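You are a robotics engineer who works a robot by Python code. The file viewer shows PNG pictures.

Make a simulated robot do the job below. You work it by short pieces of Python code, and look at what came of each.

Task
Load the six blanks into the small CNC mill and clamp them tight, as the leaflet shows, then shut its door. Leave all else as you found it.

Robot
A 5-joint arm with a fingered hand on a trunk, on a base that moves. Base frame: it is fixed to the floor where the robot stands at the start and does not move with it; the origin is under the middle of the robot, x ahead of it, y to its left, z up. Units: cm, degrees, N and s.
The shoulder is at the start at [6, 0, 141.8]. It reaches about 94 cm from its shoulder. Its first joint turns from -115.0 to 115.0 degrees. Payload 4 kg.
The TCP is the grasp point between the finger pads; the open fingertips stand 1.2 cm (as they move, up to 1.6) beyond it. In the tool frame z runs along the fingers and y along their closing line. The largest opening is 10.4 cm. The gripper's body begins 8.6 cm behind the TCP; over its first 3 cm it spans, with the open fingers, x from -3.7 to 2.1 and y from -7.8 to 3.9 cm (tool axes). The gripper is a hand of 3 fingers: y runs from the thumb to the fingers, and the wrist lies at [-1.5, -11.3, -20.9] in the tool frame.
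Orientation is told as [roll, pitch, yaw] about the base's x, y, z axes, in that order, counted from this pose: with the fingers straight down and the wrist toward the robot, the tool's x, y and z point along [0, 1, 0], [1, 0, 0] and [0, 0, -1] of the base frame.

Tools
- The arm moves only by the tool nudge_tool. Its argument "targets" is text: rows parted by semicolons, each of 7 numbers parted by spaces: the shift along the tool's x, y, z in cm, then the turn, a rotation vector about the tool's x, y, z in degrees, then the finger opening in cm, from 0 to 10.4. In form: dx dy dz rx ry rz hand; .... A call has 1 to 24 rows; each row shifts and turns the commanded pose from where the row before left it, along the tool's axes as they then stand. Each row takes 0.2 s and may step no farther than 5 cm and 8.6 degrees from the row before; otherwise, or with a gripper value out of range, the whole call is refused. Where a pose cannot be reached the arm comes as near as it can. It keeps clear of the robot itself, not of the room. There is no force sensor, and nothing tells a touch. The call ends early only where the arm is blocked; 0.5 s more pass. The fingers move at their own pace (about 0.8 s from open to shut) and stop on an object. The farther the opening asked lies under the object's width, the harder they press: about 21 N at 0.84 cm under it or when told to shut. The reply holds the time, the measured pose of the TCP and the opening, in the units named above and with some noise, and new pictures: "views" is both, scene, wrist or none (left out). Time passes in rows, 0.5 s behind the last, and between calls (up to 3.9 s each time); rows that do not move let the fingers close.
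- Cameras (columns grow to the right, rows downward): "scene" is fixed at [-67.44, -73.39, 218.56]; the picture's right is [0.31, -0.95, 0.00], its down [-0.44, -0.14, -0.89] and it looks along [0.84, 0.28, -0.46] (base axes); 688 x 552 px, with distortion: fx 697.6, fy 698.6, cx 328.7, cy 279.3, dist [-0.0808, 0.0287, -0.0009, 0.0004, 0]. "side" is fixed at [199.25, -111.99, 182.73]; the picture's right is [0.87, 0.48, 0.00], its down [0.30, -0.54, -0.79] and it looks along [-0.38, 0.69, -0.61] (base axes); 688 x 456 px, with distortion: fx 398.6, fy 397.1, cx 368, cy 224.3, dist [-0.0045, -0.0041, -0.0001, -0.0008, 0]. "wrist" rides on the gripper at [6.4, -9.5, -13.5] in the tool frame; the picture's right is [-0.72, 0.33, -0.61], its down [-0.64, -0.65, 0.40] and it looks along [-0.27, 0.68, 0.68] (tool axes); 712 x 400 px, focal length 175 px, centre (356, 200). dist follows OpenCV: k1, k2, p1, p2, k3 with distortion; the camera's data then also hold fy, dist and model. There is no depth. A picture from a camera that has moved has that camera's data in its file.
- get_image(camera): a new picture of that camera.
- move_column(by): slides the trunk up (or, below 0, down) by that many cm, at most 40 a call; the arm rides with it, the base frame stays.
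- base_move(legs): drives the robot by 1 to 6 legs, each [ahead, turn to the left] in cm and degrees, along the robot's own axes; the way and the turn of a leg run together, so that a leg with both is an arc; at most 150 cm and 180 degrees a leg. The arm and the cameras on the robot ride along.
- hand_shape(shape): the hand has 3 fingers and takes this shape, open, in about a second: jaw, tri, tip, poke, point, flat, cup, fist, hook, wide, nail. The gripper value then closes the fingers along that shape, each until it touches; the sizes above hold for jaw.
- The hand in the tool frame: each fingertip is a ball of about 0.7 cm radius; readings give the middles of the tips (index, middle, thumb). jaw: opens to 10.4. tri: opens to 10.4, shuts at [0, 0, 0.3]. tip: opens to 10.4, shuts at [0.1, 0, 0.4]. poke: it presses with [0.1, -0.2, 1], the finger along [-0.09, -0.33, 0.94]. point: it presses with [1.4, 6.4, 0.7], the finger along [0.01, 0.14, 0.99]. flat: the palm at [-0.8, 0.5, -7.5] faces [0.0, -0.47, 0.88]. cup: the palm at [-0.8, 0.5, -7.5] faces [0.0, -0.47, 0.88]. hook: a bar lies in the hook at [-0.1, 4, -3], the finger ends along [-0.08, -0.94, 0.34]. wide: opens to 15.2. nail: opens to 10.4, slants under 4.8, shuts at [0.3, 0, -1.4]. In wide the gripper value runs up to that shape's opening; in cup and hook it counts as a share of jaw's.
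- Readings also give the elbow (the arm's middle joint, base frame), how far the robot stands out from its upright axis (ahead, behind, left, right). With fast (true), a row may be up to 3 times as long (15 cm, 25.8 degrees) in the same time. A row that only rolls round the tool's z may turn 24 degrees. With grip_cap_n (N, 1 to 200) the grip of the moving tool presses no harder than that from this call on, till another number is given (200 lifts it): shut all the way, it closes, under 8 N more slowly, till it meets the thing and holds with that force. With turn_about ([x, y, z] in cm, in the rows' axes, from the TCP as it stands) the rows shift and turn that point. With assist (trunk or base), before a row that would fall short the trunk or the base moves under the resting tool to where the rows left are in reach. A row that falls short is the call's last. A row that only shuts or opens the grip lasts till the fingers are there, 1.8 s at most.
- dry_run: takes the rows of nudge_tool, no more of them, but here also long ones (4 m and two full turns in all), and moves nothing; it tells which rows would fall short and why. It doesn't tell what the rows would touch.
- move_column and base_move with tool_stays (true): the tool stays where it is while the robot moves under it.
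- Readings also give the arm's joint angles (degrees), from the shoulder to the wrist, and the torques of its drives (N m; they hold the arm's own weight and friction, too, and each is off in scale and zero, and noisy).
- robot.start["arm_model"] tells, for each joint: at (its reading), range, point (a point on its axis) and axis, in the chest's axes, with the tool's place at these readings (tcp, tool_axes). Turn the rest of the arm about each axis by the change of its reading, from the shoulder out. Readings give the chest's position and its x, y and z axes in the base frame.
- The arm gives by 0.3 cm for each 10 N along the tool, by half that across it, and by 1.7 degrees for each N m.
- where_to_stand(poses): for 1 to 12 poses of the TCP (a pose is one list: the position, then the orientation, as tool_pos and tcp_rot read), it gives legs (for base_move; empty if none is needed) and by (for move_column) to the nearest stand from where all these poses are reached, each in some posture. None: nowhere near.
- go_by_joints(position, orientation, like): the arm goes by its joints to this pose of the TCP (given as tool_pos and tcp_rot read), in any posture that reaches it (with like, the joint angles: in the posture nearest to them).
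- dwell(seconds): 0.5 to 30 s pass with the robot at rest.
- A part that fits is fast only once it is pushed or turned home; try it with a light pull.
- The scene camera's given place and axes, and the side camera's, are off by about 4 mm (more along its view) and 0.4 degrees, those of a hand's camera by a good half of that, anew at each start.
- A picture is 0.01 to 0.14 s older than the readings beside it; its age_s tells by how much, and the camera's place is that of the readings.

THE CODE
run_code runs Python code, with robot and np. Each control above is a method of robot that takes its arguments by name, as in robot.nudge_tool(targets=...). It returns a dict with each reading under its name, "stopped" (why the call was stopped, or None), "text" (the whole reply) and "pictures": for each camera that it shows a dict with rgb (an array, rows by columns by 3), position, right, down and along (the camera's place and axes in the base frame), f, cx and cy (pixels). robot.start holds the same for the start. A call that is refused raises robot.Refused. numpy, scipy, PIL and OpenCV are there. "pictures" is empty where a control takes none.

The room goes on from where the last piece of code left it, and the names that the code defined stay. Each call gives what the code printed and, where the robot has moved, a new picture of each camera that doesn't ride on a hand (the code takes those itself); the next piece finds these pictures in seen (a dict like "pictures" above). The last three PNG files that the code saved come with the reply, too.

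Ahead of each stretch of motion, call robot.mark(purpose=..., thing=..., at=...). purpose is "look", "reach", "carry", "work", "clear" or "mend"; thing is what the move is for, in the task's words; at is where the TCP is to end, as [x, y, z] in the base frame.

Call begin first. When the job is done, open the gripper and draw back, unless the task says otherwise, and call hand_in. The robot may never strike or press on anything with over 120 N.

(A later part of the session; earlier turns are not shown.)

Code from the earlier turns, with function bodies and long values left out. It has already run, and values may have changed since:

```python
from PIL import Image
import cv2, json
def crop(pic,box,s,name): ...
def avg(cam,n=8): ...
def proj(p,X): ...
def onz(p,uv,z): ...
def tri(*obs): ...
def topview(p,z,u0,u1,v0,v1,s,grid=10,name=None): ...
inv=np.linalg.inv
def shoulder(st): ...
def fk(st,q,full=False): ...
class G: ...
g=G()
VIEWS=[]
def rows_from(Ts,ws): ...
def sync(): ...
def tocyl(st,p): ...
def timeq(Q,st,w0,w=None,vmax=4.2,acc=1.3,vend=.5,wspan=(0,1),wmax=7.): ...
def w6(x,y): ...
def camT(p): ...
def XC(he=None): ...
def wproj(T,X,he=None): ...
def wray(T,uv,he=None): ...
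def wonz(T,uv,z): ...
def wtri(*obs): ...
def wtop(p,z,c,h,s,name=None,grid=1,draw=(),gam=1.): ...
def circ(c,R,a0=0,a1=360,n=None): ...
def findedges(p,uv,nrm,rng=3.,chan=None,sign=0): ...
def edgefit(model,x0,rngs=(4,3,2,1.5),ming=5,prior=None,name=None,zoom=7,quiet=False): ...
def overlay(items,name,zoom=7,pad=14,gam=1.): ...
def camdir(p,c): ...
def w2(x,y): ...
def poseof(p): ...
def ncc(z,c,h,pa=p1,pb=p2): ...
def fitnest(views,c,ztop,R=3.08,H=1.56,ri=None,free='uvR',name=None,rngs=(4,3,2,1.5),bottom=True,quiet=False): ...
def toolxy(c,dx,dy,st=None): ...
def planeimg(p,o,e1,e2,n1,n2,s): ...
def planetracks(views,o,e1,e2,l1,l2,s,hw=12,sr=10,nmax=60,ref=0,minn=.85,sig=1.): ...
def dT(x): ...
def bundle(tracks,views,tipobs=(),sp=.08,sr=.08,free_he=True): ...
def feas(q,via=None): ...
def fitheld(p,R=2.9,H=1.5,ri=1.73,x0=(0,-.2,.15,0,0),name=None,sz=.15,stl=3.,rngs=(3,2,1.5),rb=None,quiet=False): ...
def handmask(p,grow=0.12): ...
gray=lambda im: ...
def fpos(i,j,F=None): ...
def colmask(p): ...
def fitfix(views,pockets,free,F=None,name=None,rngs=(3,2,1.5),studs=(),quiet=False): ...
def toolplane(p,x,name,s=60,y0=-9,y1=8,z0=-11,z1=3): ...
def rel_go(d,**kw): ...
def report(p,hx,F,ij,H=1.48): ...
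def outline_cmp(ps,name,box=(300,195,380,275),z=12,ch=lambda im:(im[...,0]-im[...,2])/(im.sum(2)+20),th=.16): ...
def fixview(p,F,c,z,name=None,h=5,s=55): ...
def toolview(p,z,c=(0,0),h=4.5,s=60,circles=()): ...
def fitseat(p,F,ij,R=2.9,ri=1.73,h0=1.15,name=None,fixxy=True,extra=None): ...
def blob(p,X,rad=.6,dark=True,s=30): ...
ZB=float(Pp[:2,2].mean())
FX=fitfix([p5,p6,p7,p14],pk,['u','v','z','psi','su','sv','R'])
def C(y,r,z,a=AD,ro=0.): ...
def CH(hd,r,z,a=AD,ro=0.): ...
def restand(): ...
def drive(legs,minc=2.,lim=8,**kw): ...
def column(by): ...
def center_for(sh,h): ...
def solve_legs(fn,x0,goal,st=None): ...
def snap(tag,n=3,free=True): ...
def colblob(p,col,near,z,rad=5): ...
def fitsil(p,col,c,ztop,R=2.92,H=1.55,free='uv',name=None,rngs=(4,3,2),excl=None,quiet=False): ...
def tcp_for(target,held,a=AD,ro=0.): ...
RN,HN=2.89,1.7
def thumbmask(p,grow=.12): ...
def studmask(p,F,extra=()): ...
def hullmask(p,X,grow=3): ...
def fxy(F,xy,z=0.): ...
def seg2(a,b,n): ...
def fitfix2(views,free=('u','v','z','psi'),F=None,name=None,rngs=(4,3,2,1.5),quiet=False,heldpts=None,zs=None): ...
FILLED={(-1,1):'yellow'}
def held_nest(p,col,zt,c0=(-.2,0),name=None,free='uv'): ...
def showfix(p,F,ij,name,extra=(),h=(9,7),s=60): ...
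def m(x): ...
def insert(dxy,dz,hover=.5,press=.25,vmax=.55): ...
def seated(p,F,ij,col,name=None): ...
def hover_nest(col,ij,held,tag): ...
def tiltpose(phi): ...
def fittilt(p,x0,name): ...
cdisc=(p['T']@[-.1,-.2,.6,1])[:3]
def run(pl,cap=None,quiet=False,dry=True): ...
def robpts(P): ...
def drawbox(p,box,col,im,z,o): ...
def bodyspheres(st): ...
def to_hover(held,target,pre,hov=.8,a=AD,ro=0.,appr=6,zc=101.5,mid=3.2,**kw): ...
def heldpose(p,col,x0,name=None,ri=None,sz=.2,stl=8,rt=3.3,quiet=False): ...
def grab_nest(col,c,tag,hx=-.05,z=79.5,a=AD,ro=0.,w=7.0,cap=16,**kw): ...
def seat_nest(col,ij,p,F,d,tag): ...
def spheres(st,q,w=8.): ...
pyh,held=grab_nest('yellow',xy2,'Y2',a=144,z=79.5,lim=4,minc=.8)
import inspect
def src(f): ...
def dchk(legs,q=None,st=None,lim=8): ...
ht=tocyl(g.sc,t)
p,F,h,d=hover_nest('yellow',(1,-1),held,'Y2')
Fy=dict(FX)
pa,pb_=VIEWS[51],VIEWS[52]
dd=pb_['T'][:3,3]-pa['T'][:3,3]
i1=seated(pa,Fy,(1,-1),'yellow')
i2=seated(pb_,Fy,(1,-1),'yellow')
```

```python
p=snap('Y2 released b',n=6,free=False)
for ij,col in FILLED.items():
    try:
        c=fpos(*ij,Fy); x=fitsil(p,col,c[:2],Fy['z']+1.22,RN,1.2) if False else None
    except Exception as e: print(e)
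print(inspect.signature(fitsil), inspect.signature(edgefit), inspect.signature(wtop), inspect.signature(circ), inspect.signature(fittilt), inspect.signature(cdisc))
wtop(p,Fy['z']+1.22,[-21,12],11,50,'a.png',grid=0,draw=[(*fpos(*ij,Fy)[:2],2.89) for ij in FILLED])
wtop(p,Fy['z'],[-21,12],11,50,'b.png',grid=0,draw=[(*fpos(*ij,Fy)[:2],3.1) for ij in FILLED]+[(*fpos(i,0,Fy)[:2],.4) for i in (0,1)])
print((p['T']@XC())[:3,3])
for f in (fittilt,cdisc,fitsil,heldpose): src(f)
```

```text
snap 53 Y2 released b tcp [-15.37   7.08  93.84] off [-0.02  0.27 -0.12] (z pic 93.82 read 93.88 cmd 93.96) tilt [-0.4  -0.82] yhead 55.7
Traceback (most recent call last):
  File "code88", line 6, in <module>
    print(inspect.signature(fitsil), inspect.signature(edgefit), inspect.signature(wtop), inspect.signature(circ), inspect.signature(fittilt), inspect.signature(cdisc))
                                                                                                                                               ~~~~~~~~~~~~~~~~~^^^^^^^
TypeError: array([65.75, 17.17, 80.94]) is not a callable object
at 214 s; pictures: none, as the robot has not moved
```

```python
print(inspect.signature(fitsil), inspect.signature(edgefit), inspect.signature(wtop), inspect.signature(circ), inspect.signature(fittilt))
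wtop(p,Fy['z']+1.22,[-21,12],11,50,'a.png',grid=0,draw=[(*fpos(*ij,Fy)[:2],2.89) for ij in FILLED])
wtop(p,Fy['z'],[-21,12],11,50,'b.png',grid=0,draw=[(*fpos(*ij,Fy)[:2],3.1) for ij in FILLED]+[(*fpos(i,0,Fy)[:2],.4) for i in (0,1)])
print((p['T']@XC())[:3,3])
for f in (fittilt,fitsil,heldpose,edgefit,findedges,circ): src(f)
```

```text
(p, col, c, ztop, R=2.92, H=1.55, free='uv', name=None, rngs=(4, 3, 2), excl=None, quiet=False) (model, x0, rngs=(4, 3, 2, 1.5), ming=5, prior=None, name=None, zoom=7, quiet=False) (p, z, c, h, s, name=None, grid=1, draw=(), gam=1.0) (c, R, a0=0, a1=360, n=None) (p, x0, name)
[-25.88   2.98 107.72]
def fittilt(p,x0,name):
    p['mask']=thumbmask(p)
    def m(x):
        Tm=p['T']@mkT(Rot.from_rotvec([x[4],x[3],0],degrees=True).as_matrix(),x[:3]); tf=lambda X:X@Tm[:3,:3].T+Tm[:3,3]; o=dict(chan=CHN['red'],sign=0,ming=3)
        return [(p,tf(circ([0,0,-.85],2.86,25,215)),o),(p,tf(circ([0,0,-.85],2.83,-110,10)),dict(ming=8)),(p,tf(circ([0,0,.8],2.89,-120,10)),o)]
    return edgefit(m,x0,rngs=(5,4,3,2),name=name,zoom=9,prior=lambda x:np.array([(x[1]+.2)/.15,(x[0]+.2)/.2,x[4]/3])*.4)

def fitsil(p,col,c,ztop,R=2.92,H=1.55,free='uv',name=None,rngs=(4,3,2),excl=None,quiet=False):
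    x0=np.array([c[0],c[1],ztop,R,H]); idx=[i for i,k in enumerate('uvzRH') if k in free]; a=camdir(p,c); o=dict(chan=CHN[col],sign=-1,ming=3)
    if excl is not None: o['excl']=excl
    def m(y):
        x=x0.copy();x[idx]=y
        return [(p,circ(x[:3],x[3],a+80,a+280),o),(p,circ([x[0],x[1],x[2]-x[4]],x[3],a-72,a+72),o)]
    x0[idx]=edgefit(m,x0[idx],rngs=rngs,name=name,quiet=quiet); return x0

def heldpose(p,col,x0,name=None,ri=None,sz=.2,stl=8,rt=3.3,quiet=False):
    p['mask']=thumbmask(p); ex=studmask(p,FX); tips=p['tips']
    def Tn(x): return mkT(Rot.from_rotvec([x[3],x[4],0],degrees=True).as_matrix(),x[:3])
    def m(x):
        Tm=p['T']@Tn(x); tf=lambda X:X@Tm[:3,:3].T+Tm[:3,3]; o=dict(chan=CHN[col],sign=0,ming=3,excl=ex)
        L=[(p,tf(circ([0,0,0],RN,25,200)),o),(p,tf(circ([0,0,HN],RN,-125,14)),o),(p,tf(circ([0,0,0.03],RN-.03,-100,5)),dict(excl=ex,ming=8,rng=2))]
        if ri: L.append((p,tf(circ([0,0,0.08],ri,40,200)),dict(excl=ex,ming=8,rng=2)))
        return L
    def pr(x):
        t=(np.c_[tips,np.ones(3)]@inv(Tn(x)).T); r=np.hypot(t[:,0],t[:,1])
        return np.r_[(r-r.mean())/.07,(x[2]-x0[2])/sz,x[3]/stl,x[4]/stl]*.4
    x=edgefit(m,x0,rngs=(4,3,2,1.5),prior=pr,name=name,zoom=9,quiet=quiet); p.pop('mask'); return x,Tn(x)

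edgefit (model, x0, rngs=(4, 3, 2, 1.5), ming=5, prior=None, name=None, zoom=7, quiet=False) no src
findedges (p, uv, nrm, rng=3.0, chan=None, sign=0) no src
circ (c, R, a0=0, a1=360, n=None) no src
at 214 s; pictures: a.png, b.png
```

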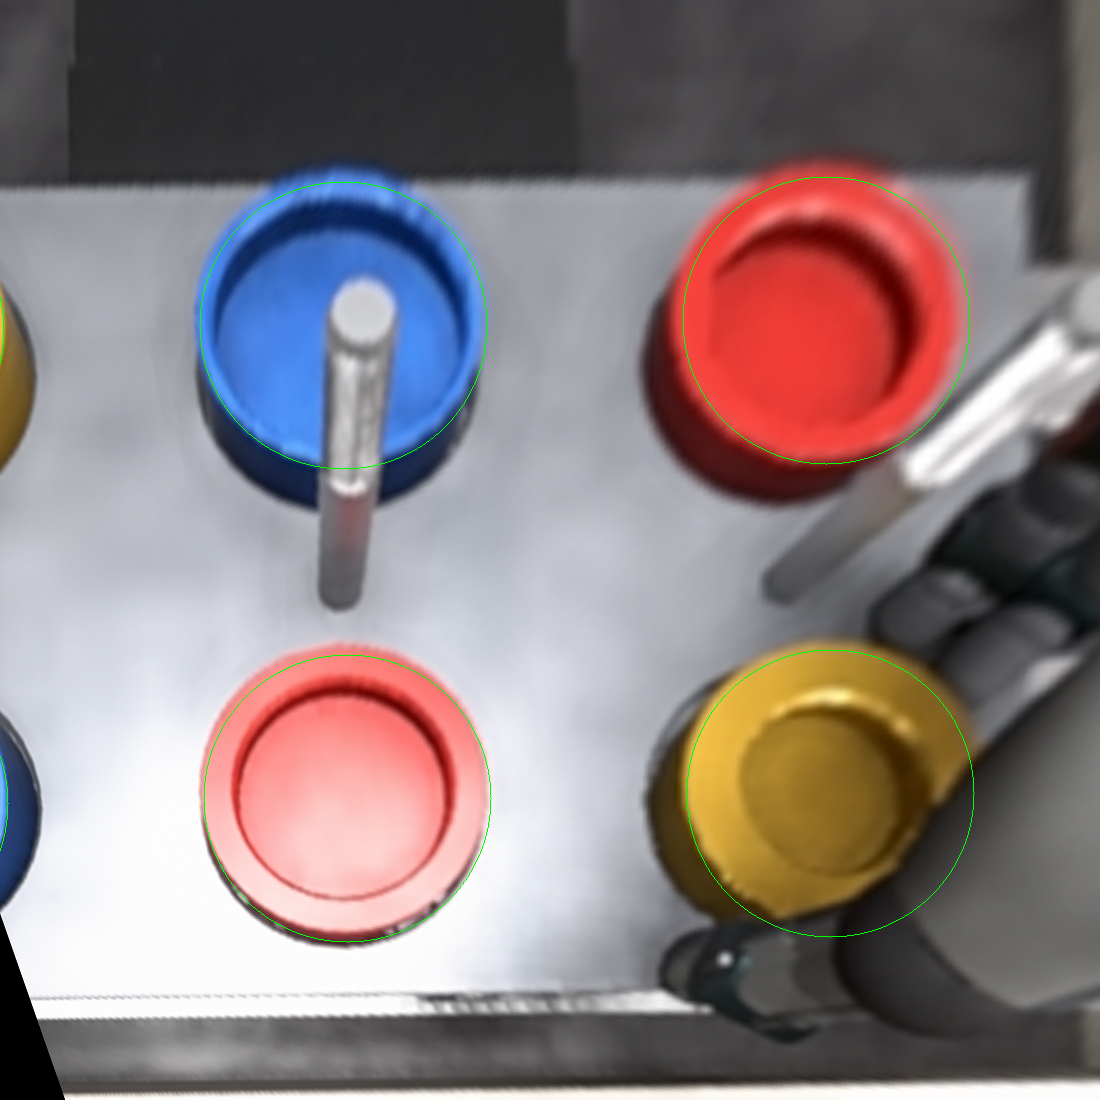

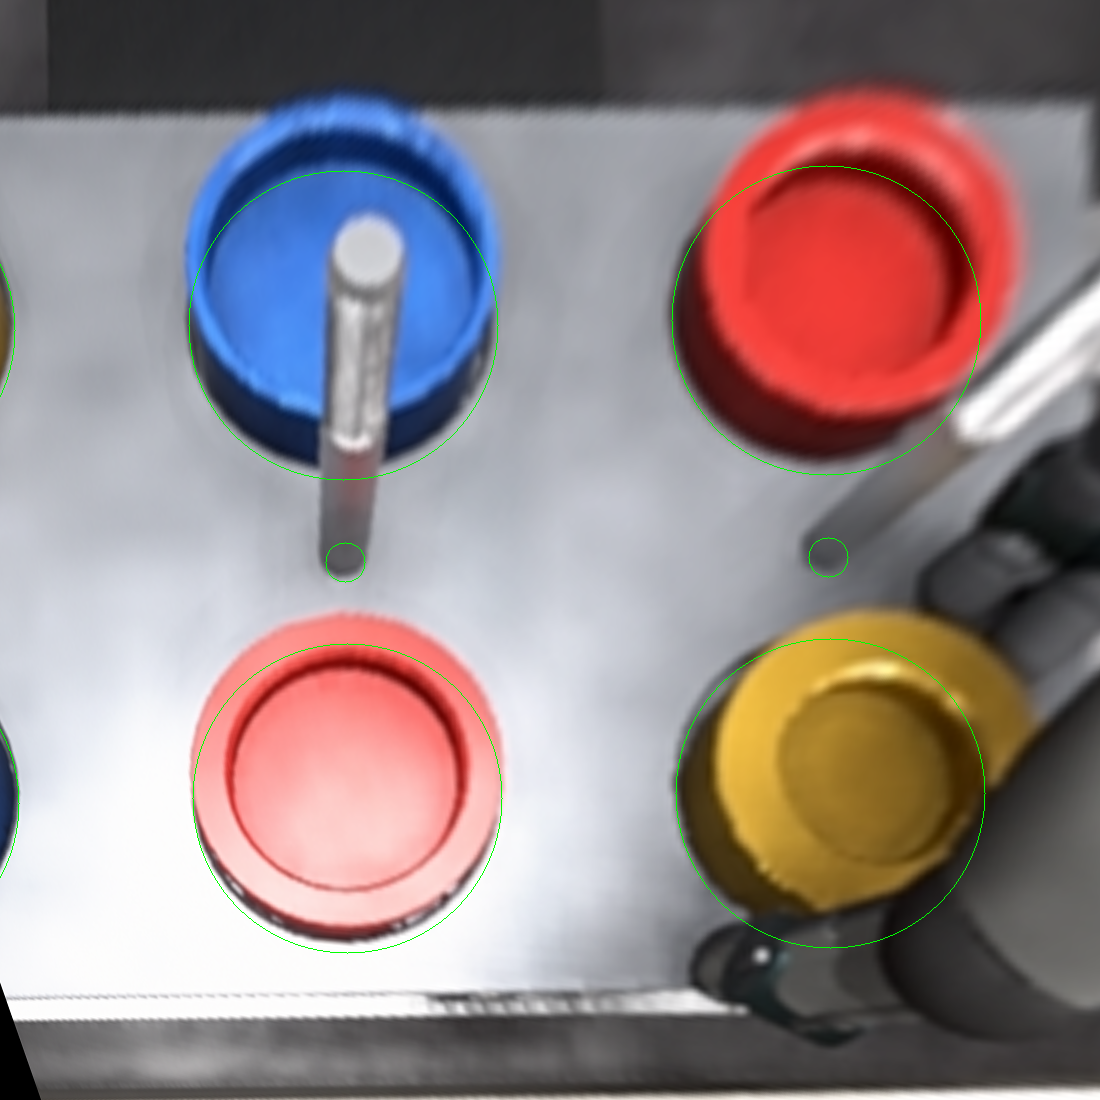

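```python
cands=[]
for i,v in enumerate(VIEWS):
    try:
        uv=wproj(v,np.array([[18,9,82.]]))[0]; cpos=(v['T']@XC())[:3,3] if 'T' in v else None
        fw=(v['T']@XC())[:3,2]; dz=(np.array([18,9,82.])-cpos)@fw
        if dz>0 and 0<uv[0]<712 and 0<uv[1]<400: print(i,v['tag'],uv.round(),cpos.round(1),round(dz,1)); cands.append(i)
    except Exception as e: print(i,'err',e)
sp=spheres(g.sc,g.qc,5.0); print(type(sp),sp[0] if len(sp) else None)
Ti=inv(fk(g.sc,g.qc))
for s in sp:
    print(s[0] if isinstance(s[0],str) else s[-1],[np.round((Ti@[*x,1])[:3],1).tolist() if np.ndim(x)==1 and len(x)==3 else x for x in s if not isinstance(x,str)])
```

```text
t have enough dimensions (has 0, gufunc core with signature (n?,k),(k,m?)->(n?,m?) requires 1)
37 err matmul: Input operand 0 does not have enough dimensions (has 0, gufunc core with signature (n?,k),(k,m?)->(n?,m?) requires 1)
38 err matmul: Input operand 0 does not have enough dimensions (has 0, gufunc core with signature (n?,k),(k,m?)->(n?,m?) requires 1)
39 err matmul: Input operand 0 does not have enough dimensions (has 0, gufunc core with signature (n?,k),(k,m?)->(n?,m?) requires 1)
40 err matmul: Input operand 0 does not have enough dimensions (has 0, gufunc core with signature (n?,k),(k,m?)->(n?,m?) requires 1)
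41 err matmul: Input operand 0 does not have enough dimensions (has 0, gufunc core with signature (n?,k),(k,m?)->(n?,m?) requires 1)
42 err matmul: Input operand 0 does not have enough dimensions (has 0, gufunc core with signature (n?,k),(k,m?)->(n?,m?) requires 1)
43 err matmul: Input operand 0 does not have enough dimensions (has 0, gufunc core with signature (n?,k),(k,m?)->(n?,m?) requires 1)
44 err matmul: Input operand 0 does not have enough dimensions (has 0, gufunc core with signature (n?,k),(k,m?)->(n?,m?) requires 1)
45 err matmul: Input operand 0 does not have enough dimensions (has 0, gufunc core with signature (n?,k),(k,m?)->(n?,m?) requires 1)
46 err matmul: Input operand 0 does not have enough dimensions (has 0, gufunc core with signature (n?,k),(k,m?)->(n?,m?) requires 1)
47 err matmul: Input operand 0 does not have enough dimensions (has 0, gufunc core with signature (n?,k),(k,m?)->(n?,m?) requires 1)
48 err matmul: Input operand 0 does not have enough dimensions (has 0, gufunc core with signature (n?,k),(k,m?)->(n?,m?) requires 1)
49 err matmul: Input operand 0 does not have enough dimensions (has 0, gufunc core with signature (n?,k),(k,m?)->(n?,m?) requires 1)
50 err matmul: Input operand 0 does not have enough dimensions (has 0, gufunc core with signature (n?,k),(k,m?)->(n?,m?) requires 1)
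51 err matmul: Input operand 0 does not have enough dimensions (has 0, gufunc core with signature (n?,k),(k,m?)->(n?,m?) requires 1)
52 err matmul: Input operand 0 does not have enough dimensions (has 0, gufunc core with signature (n?,k),(k,m?)->(n?,m?) requires 1)
53 err matmul: Input operand 0 does not have enough dimensions (has 0, gufunc core with signature (n?,k),(k,m?)->(n?,m?) requires 1)
<class 'list'> ('upper', array([-47.65, -42.48, 130.91]), np.float64(5.0))
upper [[-1.5, -59.6, -35.9], np.float64(5.0)]
upper [[-1.5, -55.8, -37.9], np.float64(4.975)]
upper [[-1.5, -52.0, -39.9], np.float64(4.95)]
upper [[-1.5, -48.2, -41.8], np.float64(4.925)]
upper [[-1.5, -44.4, -43.8], np.float64(4.9)]
upper [[-1.5, -40.6, -45.8], np.float64(4.875)]
upper [[-1.5, -36.9, -47.8], np.float64(4.85)]
upper [[-1.5, -33.1, -49.7], np.float64(4.825)]
upper [[-1.5, -29.3, -51.7], np.float64(4.8)]
elbow [[-1.5, -29.3, -51.7], 5.5]
fore [[-1.5, -29.3, -51.7], np.float64(5.0)]
fore [[-1.5, -26.6, -48.7], np.float64(4.866666666666666)]
fore [[-1.5, -23.9, -45.8], np.float64(4.733333333333333)]
fore [[-1.5, -21.2, -42.8], np.float64(4.6)]
fore [[-3.7, -20.0, -45.5], np.float64(1.6)]
fore [[-3.7, -19.4, -44.1], np.float64(1.5933333333333335)]
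fore [[-3.6, -18.8, -42.7], np.float64(1.5866666666666667)]
fore [[-3.6, -18.2, -41.3], np.float64(1.58)]
fore [[-3.6, -17.6, -39.9], np.float64(1.5733333333333335)]
fore [[-3.6, -16.9, -38.5], np.float64(1.5666666666666667)]
fore [[-3.6, -16.3, -37.1], np.float64(1.56)]
fore [[-3.6, -15.7, -35.7], np.float64(1.5533333333333335)]
fore [[-3.5, -15.1, -34.2], np.float64(1.5466666666666666)]
fore [[-3.5, -14.5, -32.8], np.float64(1.54)]
fore [[-3.5, -13.9, -31.4], np.float64(1.5333333333333334)]
fore [[-3.5, -13.3, -30.0], np.float64(1.5266666666666666)]
fore [[-3.5, -12.7, -28.6], np.float64(1.52)]
fore [[-3.4, -12.1, -27.2], np.float64(1.5133333333333334)]
fore [[-3.4, -11.4, -25.8], np.float64(1.5066666666666666)]
fore [[-3.4, -10.8, -24.4], np.float64(1.5)]
fore [[0.7, -20.0, -45.5], np.float64(1.6)]
fore [[0.7, -19.4, -44.1], np.float64(1.5933333333333335)]
fore [[0.6, -18.8, -42.7], np.float64(1.5866666666666667)]
fore [[0.6, -18.2, -41.3], np.float64(1.58)]
fore [[0.6, -17.6, -39.9], np.float64(1.5733333333333335)]
fore [[0.6, -16.9, -38.5], np.float64(1.5666666666666667)]
fore [[0.6, -16.3, -37.1], np.float64(1.56)]
fore [[0.6, -15.7, -35.7], np.float64(1.5533333333333335)]
fore [[0.5, -15.1, -34.2], np.float64(1.5466666666666666)]
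fore [[0.5, -14.5, -32.8], np.float64(1.54)]
fore [[0.5, -13.9, -31.4], np.float64(1.5333333333333334)]
fore [[0.5, -13.3, -30.0], np.float64(1.5266666666666666)]
fore [[0.5, -12.7, -28.6], np.float64(1.52)]
fore [[0.4, -12.1, -27.2], np.float64(1.5133333333333334)]
fore [[0.4, -11.4, -25.8], np.float64(1.5066666666666666)]
fore [[0.4, -10.8, -24.4], np.float64(1.5)]
fore [[-3.7, -24.0, -43.7], np.float64(1.6)]
fore [[-3.7, -23.3, -42.3], np.float64(1.5933333333333335)]
fore [[-3.6, -22.7, -40.9], np.float64(1.5866666666666667)]
fore [[-3.6, -22.0, -39.5], np.float64(1.58)]
fore [[-3.6, -21.4, -38.1], np.float64(1.5733333333333335)]
fore [[-3.6, -20.8, -36.8], np.float64(1.5666666666666667)]
fore [[-3.6, -20.1, -35.4], np.float64(1.56)]
fore [[-3.6, -19.5, -34.0], np.float64(1.5533333333333335)]
fore [[-3.5, -18.8, -32.6], np.float64(1.5466666666666666)]
fore [[-3.5, -18.2, -31.2], np.float64(1.54)]
fore [[-3.5, -17.5, -29.8], np.float64(1.5333333333333334)]
fore [[-3.5, -16.9, -28.4], np.float64(1.5266666666666666)]
fore [[-3.5, -16.2, -27.0], np.float64(1.52)]
fore [[-3.4, -15.6, -25.6], np.float64(1.5133333333333334)]
fore [[-3.4, -14.9, -24.2], np.float64(1.5066666666666666)]
fore [[-3.4, -14.3, -22.8], np.float64(1.5)]
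fore [[0.7, -24.0, -43.7], np.float64(1.6)]
fore [[0.7, -23.3, -42.3], np.float64(1.5933333333333335)]
fore [[0.6, -22.7, -40.9], np.float64(1.5866666666666667)]
fore [[0.6, -22.0, -39.5], np.float64(1.58)]
fore [[0.6, -21.4, -38.1], np.float64(1.5733333333333335)]
fore [[0.6, -20.8, -36.8], np.float64(1.5666666666666667)]
fore [[0.6, -20.1, -35.4], np.float64(1.56)]
fore [[0.6, -19.5, -34.0], np.float64(1.5533333333333335)]
fore [[0.5, -18.8, -32.6], np.float64(1.5466666666666666)]
fore [[0.5, -18.2, -31.2], np.float64(1.54)]
fore [[0.5, -17.5, -29.8], np.float64(1.5333333333333334)]
fore [[0.5, -16.9, -28.4], np.float64(1.5266666666666666)]
fore [[0.5, -16.2, -27.0], np.float64(1.52)]
fore [[0.4, -15.6, -25.6], np.float64(1.5133333333333334)]
fore [[0.4, -14.9, -24.2], np.float64(1.5066666666666666)]
fore [[0.4, -14.3, -22.8], np.float64(1.5)]
wrist [[-1.5, -11.3, -20.9], 4.1]
roll [[-1.5, -11.3, -20.9], np.float64(3.6)]
roll [[-1.5, -9.1, -18.0], np.float64(3.6)]
roll [[-1.5, -6.9, -15.0], np.float64(3.6)]
roll [[-1.5, -4.7, -12.1], np.float64(3.6)]
palm [[-0.8, -4.8, -11.0], np.float64(3.0)]
palm [[-0.8, -2.8, -10.3], np.float64(2.933333333333333)]
palm [[-0.7, -0.8, -9.7], np.float64(2.8666666666666667)]
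palm [[-0.7, 1.2, -9.0], np.float64(2.8)]
cam [[6.8, -10.0, -14.0], 2.0]
fing [[0.6, 2.5, -8.5], np.float64(1.2)]
fing [[0.6, 3.0, -6.8], np.float64(1.1666666666666667)]
fing [[0.6, 3.5, -5.2], np.float64(1.1333333333333333)]
fing [[0.6, 4.0, -3.5], np.float64(1.1)]
fing [[0.6, 4.0, -3.5], np.float64(1.1)]
fing [[0.6, 3.6, -2.0], np.float64(0.9500000000000001)]
fing [[0.6, 3.2, -0.5], np.float64(0.8)]
fing [[-1.1, 2.5, -8.5], np.float64(1.2)]
fing [[-1.1, 3.0, -6.8], np.float64(1.1666666666666667)]
fing [[-1.1, 3.5, -5.2], np.float64(1.1333333333333333)]
fing [[-1.1, 4.0, -3.5], np.float64(1.1)]
fing [[-1.1, 4.0, -3.5], np.float64(1.1)]
fing [[-1.1, 3.6, -2.0], np.float64(0.9500000000000001)]
fing [[-1.1, 3.2, -0.5], np.float64(0.8)]
thumb [[-0.0, -2.5, -8.5], np.float64(1.7)]
thumb [[-0.0, -3.1, -7.2], np.float64(1.5)]
thumb [[-0.0, -3.7, -5.8], np.float64(1.3)]
thumb [[-0.0, -4.2, -4.5], np.float64(1.1)]
thumb [[-0.0, -4.2, -4.5], np.float64(1.1)]
thumb [[-0.0, -3.8, -2.5], np.float64(0.9750000000000001)]
thumb [[-0.0, -3.3, -0.5], np.float64(0.85)]
at 214 s; pictures: none, as the robot has not moved
```

```python
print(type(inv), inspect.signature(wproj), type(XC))
try: print(wproj(VIEWS[50],np.array([[18,9,82.]])))
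except Exception as e: print(e)
for i,v in enumerate(VIEWS):
    if 'T' not in v: print(i,'noT'); continue
    Tc=v['T']@XC(); X=np.array([18,9,82.]); dz=(X-Tc[:3,3])@Tc[:3,2]
    uv=np.array(wproj(v,X)).ravel()[:2]
    if dz>0 and -50<uv[0]<762 and -50<uv[1]<450: print(i,v['tag'],uv.round(),Tc[:3,3].round(1),round(dz,1))
```

```text
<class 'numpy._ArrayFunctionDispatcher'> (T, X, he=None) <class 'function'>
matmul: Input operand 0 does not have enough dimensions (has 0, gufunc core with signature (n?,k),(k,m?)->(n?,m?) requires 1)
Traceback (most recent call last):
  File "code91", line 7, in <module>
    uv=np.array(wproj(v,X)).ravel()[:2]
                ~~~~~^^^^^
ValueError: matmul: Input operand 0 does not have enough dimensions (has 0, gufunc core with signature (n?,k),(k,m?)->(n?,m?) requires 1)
at 214 s; pictures: none, as the robot has not moved
```

```python
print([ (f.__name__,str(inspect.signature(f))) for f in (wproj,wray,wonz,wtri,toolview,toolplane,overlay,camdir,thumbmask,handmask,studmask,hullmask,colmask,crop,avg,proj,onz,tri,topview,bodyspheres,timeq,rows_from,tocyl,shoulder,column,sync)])
for i,v in enumerate(VIEWS):
    if 'T' not in v: print(i,'noT'); continue
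    Tc=v['T']@XC(); X=np.array([18,9,82.]); dz=(X-Tc[:3,3])@Tc[:3,2]
    uv=np.array(wproj(v['T'],X)).ravel()[:2]
    if dz>0 and -50<uv[0]<762 and -50<uv[1]<450: print(i,v['tag'],uv.round(),Tc[:3,3].round(1),round(dz,1))
s=bodyspheres(np.array([0,0,0,130.]))
import collections
D=collections.defaultdict(list)
for nm,c,r in s: D[nm].append(np.r_[c-r,c+r])
for k,v in D.items(): v=np.array(v); print(k,v[:,:3].min(0).round(1),v[:,3:].max(0).round(1))
```

```text
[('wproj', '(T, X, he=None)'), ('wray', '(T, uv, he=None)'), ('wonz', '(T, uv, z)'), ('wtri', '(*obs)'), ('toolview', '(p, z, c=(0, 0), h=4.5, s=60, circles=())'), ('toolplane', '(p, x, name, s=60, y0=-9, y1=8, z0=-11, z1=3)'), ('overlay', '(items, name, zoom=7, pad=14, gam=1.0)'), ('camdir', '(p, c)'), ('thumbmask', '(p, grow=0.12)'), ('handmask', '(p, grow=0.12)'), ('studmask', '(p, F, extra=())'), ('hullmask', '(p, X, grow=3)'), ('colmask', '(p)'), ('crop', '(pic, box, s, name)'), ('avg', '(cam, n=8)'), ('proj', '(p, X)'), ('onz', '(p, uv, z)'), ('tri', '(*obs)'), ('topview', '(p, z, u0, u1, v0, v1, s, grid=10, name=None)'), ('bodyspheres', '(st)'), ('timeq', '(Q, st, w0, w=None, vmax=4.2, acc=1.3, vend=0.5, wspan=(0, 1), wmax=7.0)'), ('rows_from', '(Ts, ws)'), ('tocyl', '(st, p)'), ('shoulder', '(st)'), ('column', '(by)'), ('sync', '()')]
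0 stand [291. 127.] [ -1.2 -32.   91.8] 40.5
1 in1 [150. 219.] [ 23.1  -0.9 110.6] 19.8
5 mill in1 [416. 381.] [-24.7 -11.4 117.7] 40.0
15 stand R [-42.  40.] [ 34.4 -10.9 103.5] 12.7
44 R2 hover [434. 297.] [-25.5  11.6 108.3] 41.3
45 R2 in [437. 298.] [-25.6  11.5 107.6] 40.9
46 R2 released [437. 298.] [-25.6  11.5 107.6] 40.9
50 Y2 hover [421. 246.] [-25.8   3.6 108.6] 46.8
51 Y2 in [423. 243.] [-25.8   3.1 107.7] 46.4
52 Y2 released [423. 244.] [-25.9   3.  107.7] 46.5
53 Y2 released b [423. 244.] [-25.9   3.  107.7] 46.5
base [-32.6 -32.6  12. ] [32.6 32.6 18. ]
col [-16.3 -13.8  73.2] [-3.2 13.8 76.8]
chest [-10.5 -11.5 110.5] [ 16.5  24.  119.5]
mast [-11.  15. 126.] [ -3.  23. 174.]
at 214 s; pictures: none, as the robot has not moved
```

```python
crop(VIEWS[1],(20,110,280,360),4,'a.png')
crop(VIEWS[0],(230,85,350,175),8,'b.png')
ps=avg('side',10); crop(ps,(330,265,450,365),9,'c.png')
```

```text
at 214 s; pictures: a.png, b.png, c.png
```

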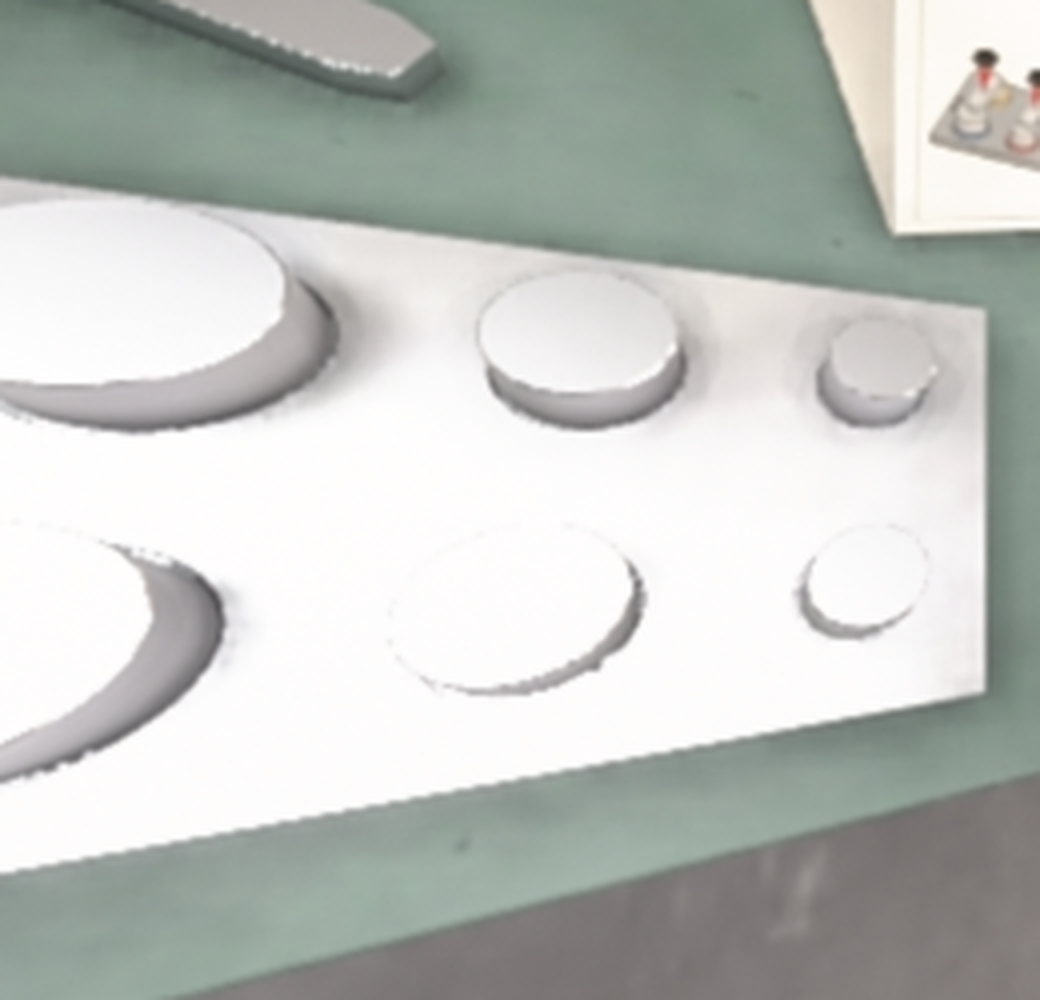

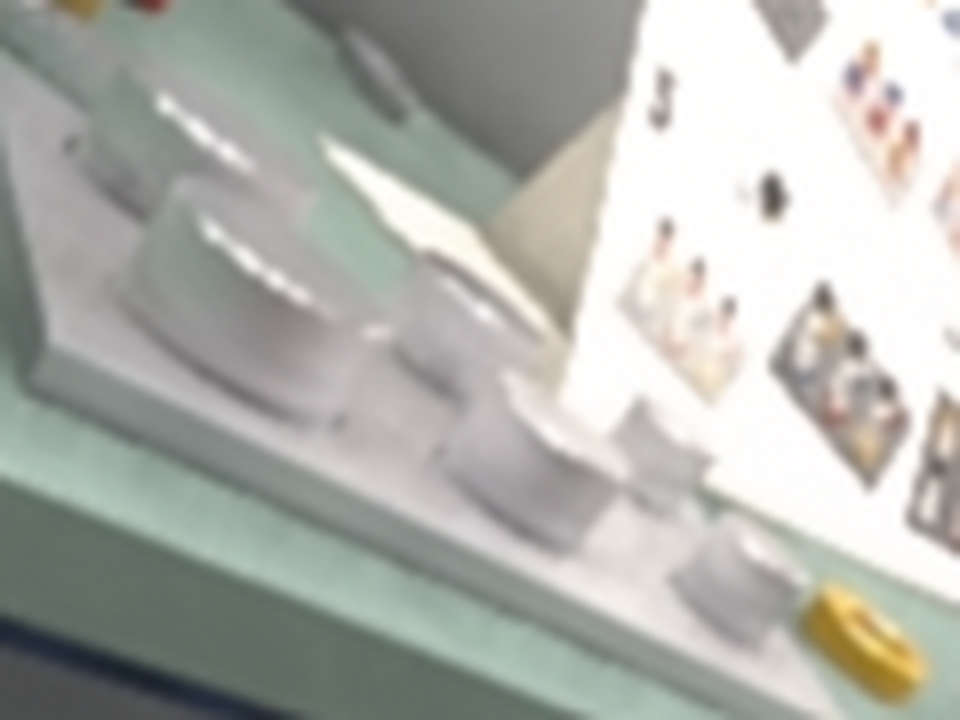

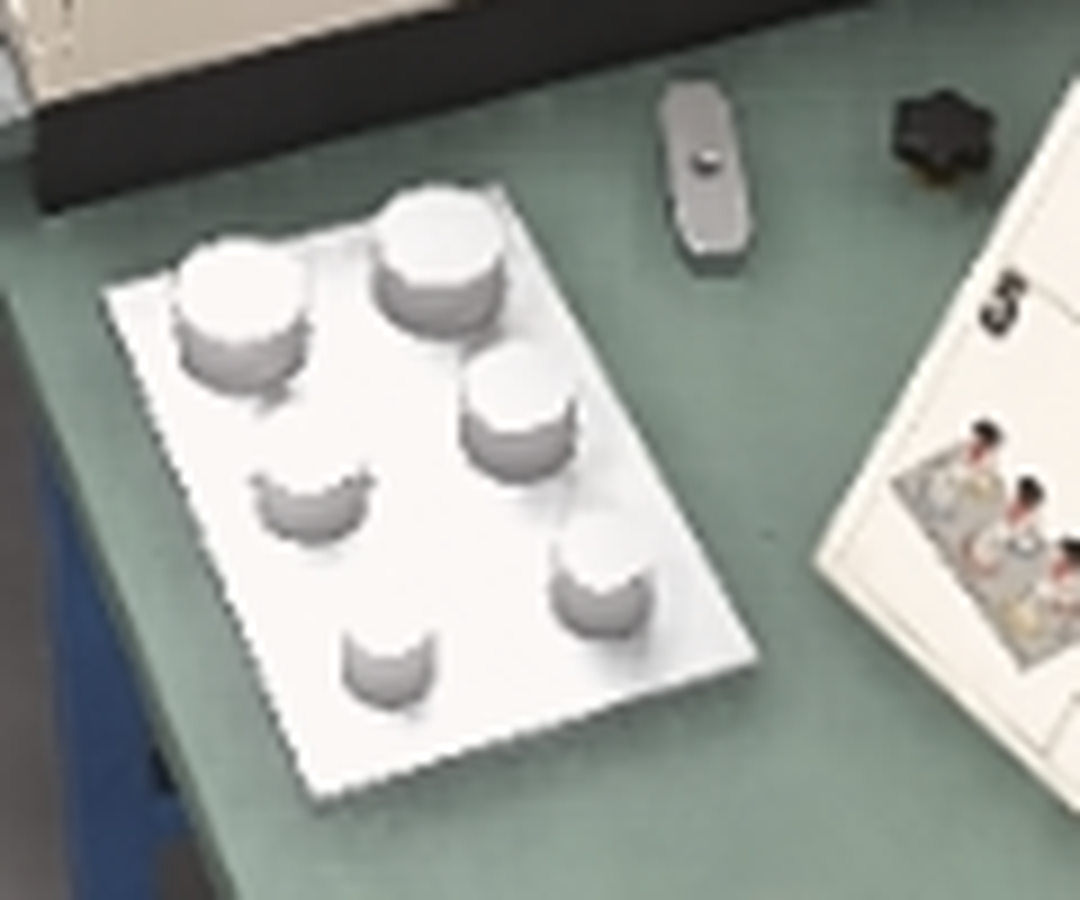

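```python
v1,v0=VIEWS[1],VIEWS[0]
print(v1['T'][:3,3],v0['T'][:3,3])
# tray corners
c1=[(20+985/4,110+309/4),(20+985/4,110+691/4)]
for z in (79,79.3): print(z,[wonz(v1['T'],np.array(c)-.375,z).round(2) for c in c1])
TR=dict(u=18.2,v=8.8,psi=0.,su=8.1,sv=4.05,zt=79.1,zb=81.9,r0=2.4,r1=2.0,r2=1.6)
def tpos(i,j,T=None):
    T=T or TR; c,s=np.cos(np.radians(T['psi'])),np.sin(np.radians(T['psi'])); x,y=i*T['su'],j*T['sv']
    return np.array([T['u']+c*x-s*y,T['v']+s*x+c*y,T['zb']])
a=wtop(v1,79.1,[18.2,8.8],14,36,None,grid=0,draw=[(*tpos(i,j)[:2],TR['r%d'%(i+1)]+.1) for i in (-1,0,1) for j in (-1,1)],gam=2.2)
b=wtop(v1,81.9,[18.2,8.8],14,36,None,grid=0,draw=[(*tpos(i,j)[:2],TR['r%d'%(i+1)]) for i in (-1,0,1) for j in (-1,1)],gam=2.2)
Image.fromarray(np.vstack([a[150:-150],b[150:-150]])).save('a.png')
```

```text
[34.03  2.83 96.89] [ 12.91 -24.31  83.88]
79 [array([[30.69, 16.9 , 79.  ]]), array([[30.87,  0.35, 79.  ]])]
79.3 [array([[30.62, 16.73, 79.3 ]]), array([[30.79,  0.34, 79.3 ]])]
at 214 s; pictures: a.png
```

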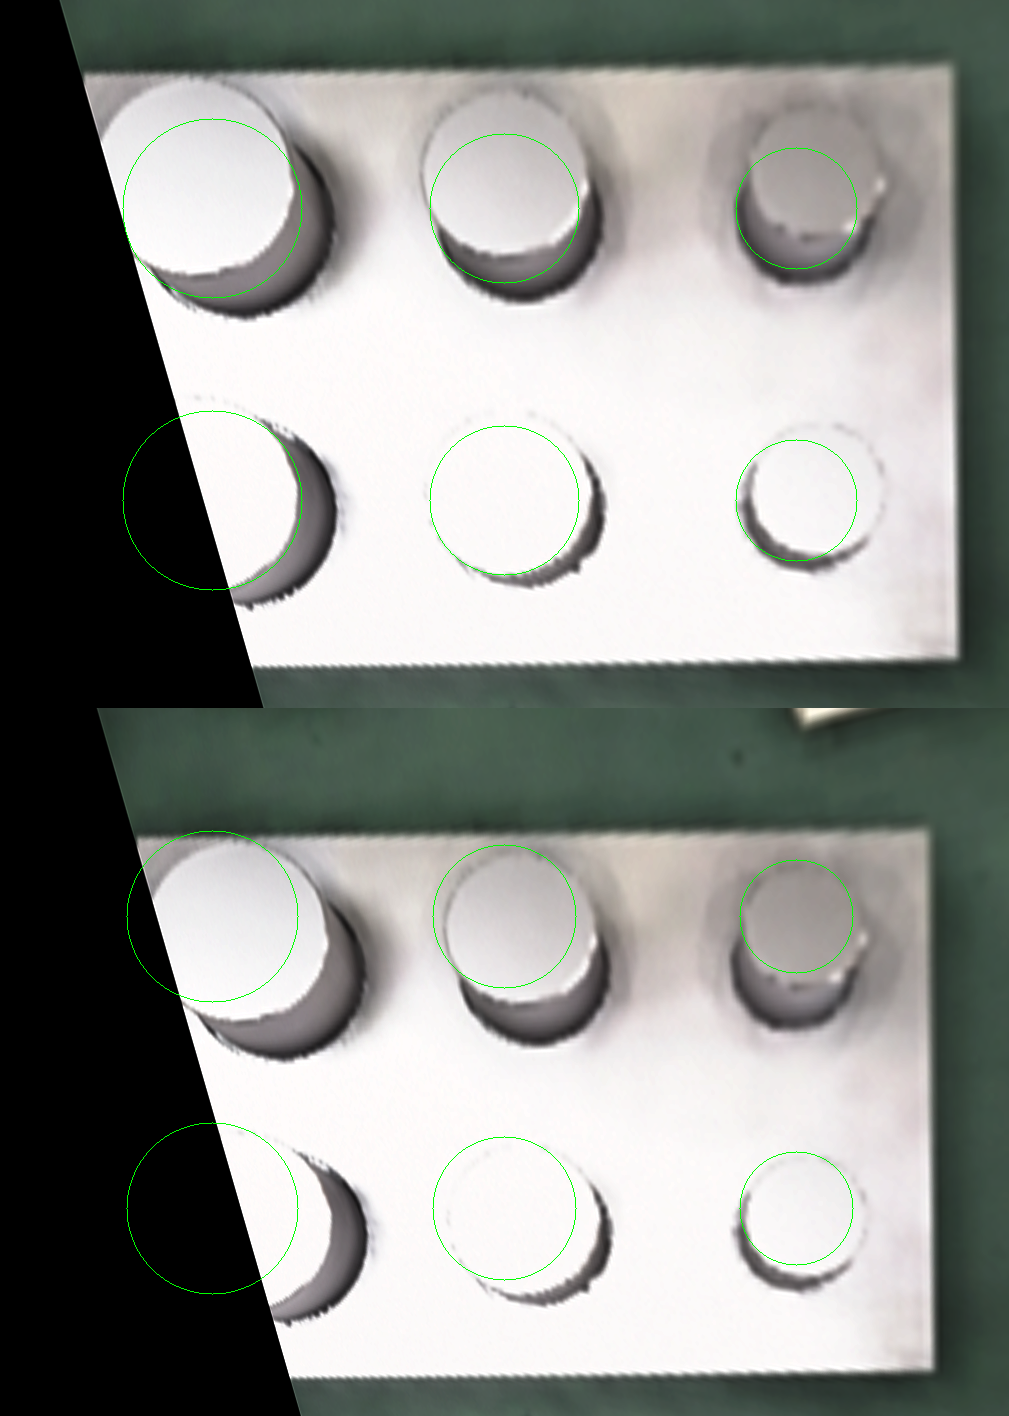

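```python
TR.update(u=18.7,v=8.55,psi=.5,su=7.85,sv=3.95,zt=79.2,zb=81.9,r0=2.45,r1=2.05,r2=1.65,gap=.15,hu=12.1,hv=8.2)
INTRAY={(i,j) for i in (-1,0,1) for j in (-1,1)}
def tedge(T,side,n=24):
    c,s=np.cos(np.radians(T['psi'])),np.sin(np.radians(T['psi'])); t=np.linspace(-.92,.92,n)
    xy={'f':np.c_[t*T['hu'],-T['hv']+0*t],'b':np.c_[t*T['hu'],T['hv']+0*t],'r':np.c_[T['hu']+0*t,t*T['hv']],'l':np.c_[-T['hu']+0*t,t*T['hv']]}[side]
    return np.c_[T['u']+c*xy[:,0]-s*xy[:,1],T['v']+s*xy[:,0]+c*xy[:,1],T['zt']+0*t]
def fittray(views,free,name=None,edges='fbr',T0=None,rngs=(5,4,3,2),prior=None,ijs=None):
    T0=dict(T0 or TR)
    def m(x):
        T=dict(T0); T.update(zip(free,x)); L=[]
        for p in views:
            for ij in (ijs or INTRAY):
                c=tpos(*ij,T); a=camdir(p,c); R=T['r%d'%(ij[0]+1)]
                L.append((p,circ(c,R,a-60,a+60),dict(ming=5)))
                L.append((p,circ([c[0],c[1],T['zt']],R+T['gap'],a-70,a+70),dict(ming=5)))
                if ij[1]==1 and p is v1: L.append((p,circ(c,R,a+90,a+270),dict(ming=2,rng=2)))
            for s in edges: L.append((p,tedge(T,s),dict(ming=8)))
        return L
    x=edgefit(m,[T0[k] for k in free],rngs=rngs,name=name,zoom=4,prior=prior); T0.update(zip(free,[float(v) for v in x])); print({k:round(v,2) for k,v in T0.items()}); return T0
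T1=fittray([v1],('u','v','psi','su','sv','zb','r0','r1','r2','gap','hu','hv'),'a.png')
```

```text
Traceback (most recent call last):
  File "code95", line 20, in <module>
    T1=fittray([v1],('u','v','psi','su','sv','zb','r0','r1','r2','gap','hu','hv'),'a.png')
  File "code95", line 19, in fittray
    x=edgefit(m,[T0[k] for k in free],rngs=rngs,name=name,zoom=4,prior=prior); T0.update(zip(free,[float(v) for v in x])); print({k:round(v,2) for k,v in T0.items()}); return T0
ValueError: operands could not be broadcast together with shapes (20,2) (19,2)
at 214 s; pictures: none, as the robot has not moved
```

```python
def fittray(views,free,name=None,edges='fbr',T0=None,rngs=(5,4,3,2),prior=None,ijs=None):
    T0=dict(T0 or TR)
    def m(x):
        T=dict(T0); T.update(zip(free,x)); L=[]
        for p in views:
            for ij in (ijs or INTRAY):
                c=tpos(*ij,T); a=camdir(p,tpos(*ij,T0)); R=T['r%d'%(ij[0]+1)]
                L.append((p,circ(c,R,a-60,a+60,16),dict(ming=5)))
                L.append((p,circ([c[0],c[1],T['zt']],R+T['gap'],a-70,a+70,18),dict(ming=5)))
                if ij[1]==1 and p is v1: L.append((p,circ(c,R,a+90,a+270,20),dict(ming=2,rng=2)))
            for s in edges: L.append((p,tedge(T,s),dict(ming=8)))
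        return L
    x=edgefit(m,[T0[k] for k in free],rngs=rngs,name=name,zoom=4,prior=prior); T0.update(zip(free,[float(v) for v in x])); print({k:round(v,2) for k,v in T0.items()}); return T0
T1=fittray([v1],('u','v','psi','su','sv','zb','r0','r1','r2','gap','hu','hv'),'a.png',rngs=(3,2.5,2,1.5))
def drawtray(p,T,name,box,s):
    im=np.array(Image.fromarray(p['rgb'][box[1]:box[3],box[0]:box[2]]).resize(((box[2]-box[0])*s,(box[3]-box[1])*s),Image.BICUBIC))
    P=[tedge(T,k,60) for k in 'fbrl']+[tedge(dict(T,zt=ZB),k,60) for k in 'fl']
    for ij in INTRAY:
        c=tpos(*ij,T); R=T['r%d'%(ij[0]+1)]; a=camdir(p,c); P+=[circ(c,R,0,360,60),circ([c[0],c[1],T['zt']],R,a-90,a+90,30)]
    for X in P:
        for x,y in (wproj(p['T'],X)-box[:2]+.5)*s-.5: cv2.circle(im,(int(round(x)),int(round(y))),1,(255,0,0),-1)
    Image.fromarray(im).save(name)
drawtray(v0,T1,'b.png',np.array((220,80,350,185)),8)
```

```text
fit [18.77  8.42  0.49  7.8   3.98 82.12  2.47  2.08  1.7   0.08 11.94  8.24] sd [0.01 0.01 0.05 0.01 0.01 0.04 0.01 0.01 0.01 0.01 0.02 0.01] n [16, 18, 20, 14, 17, 16, 18, 13, 16, 18, 20, 16, 18, 16, 18, 20, 24, 24] med 0.20
{'u': 18.77, 'v': 8.42, 'psi': 0.49, 'su': 7.8, 'sv': 3.98, 'zt': 79.2, 'zb': 82.12, 'r0': 2.47, 'r1': 2.08, 'r2': 1.7, 'gap': 0.08, 'hu': 11.94, 'hv': 8.24}
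at 214 s; pictures: a.png, b.png
```

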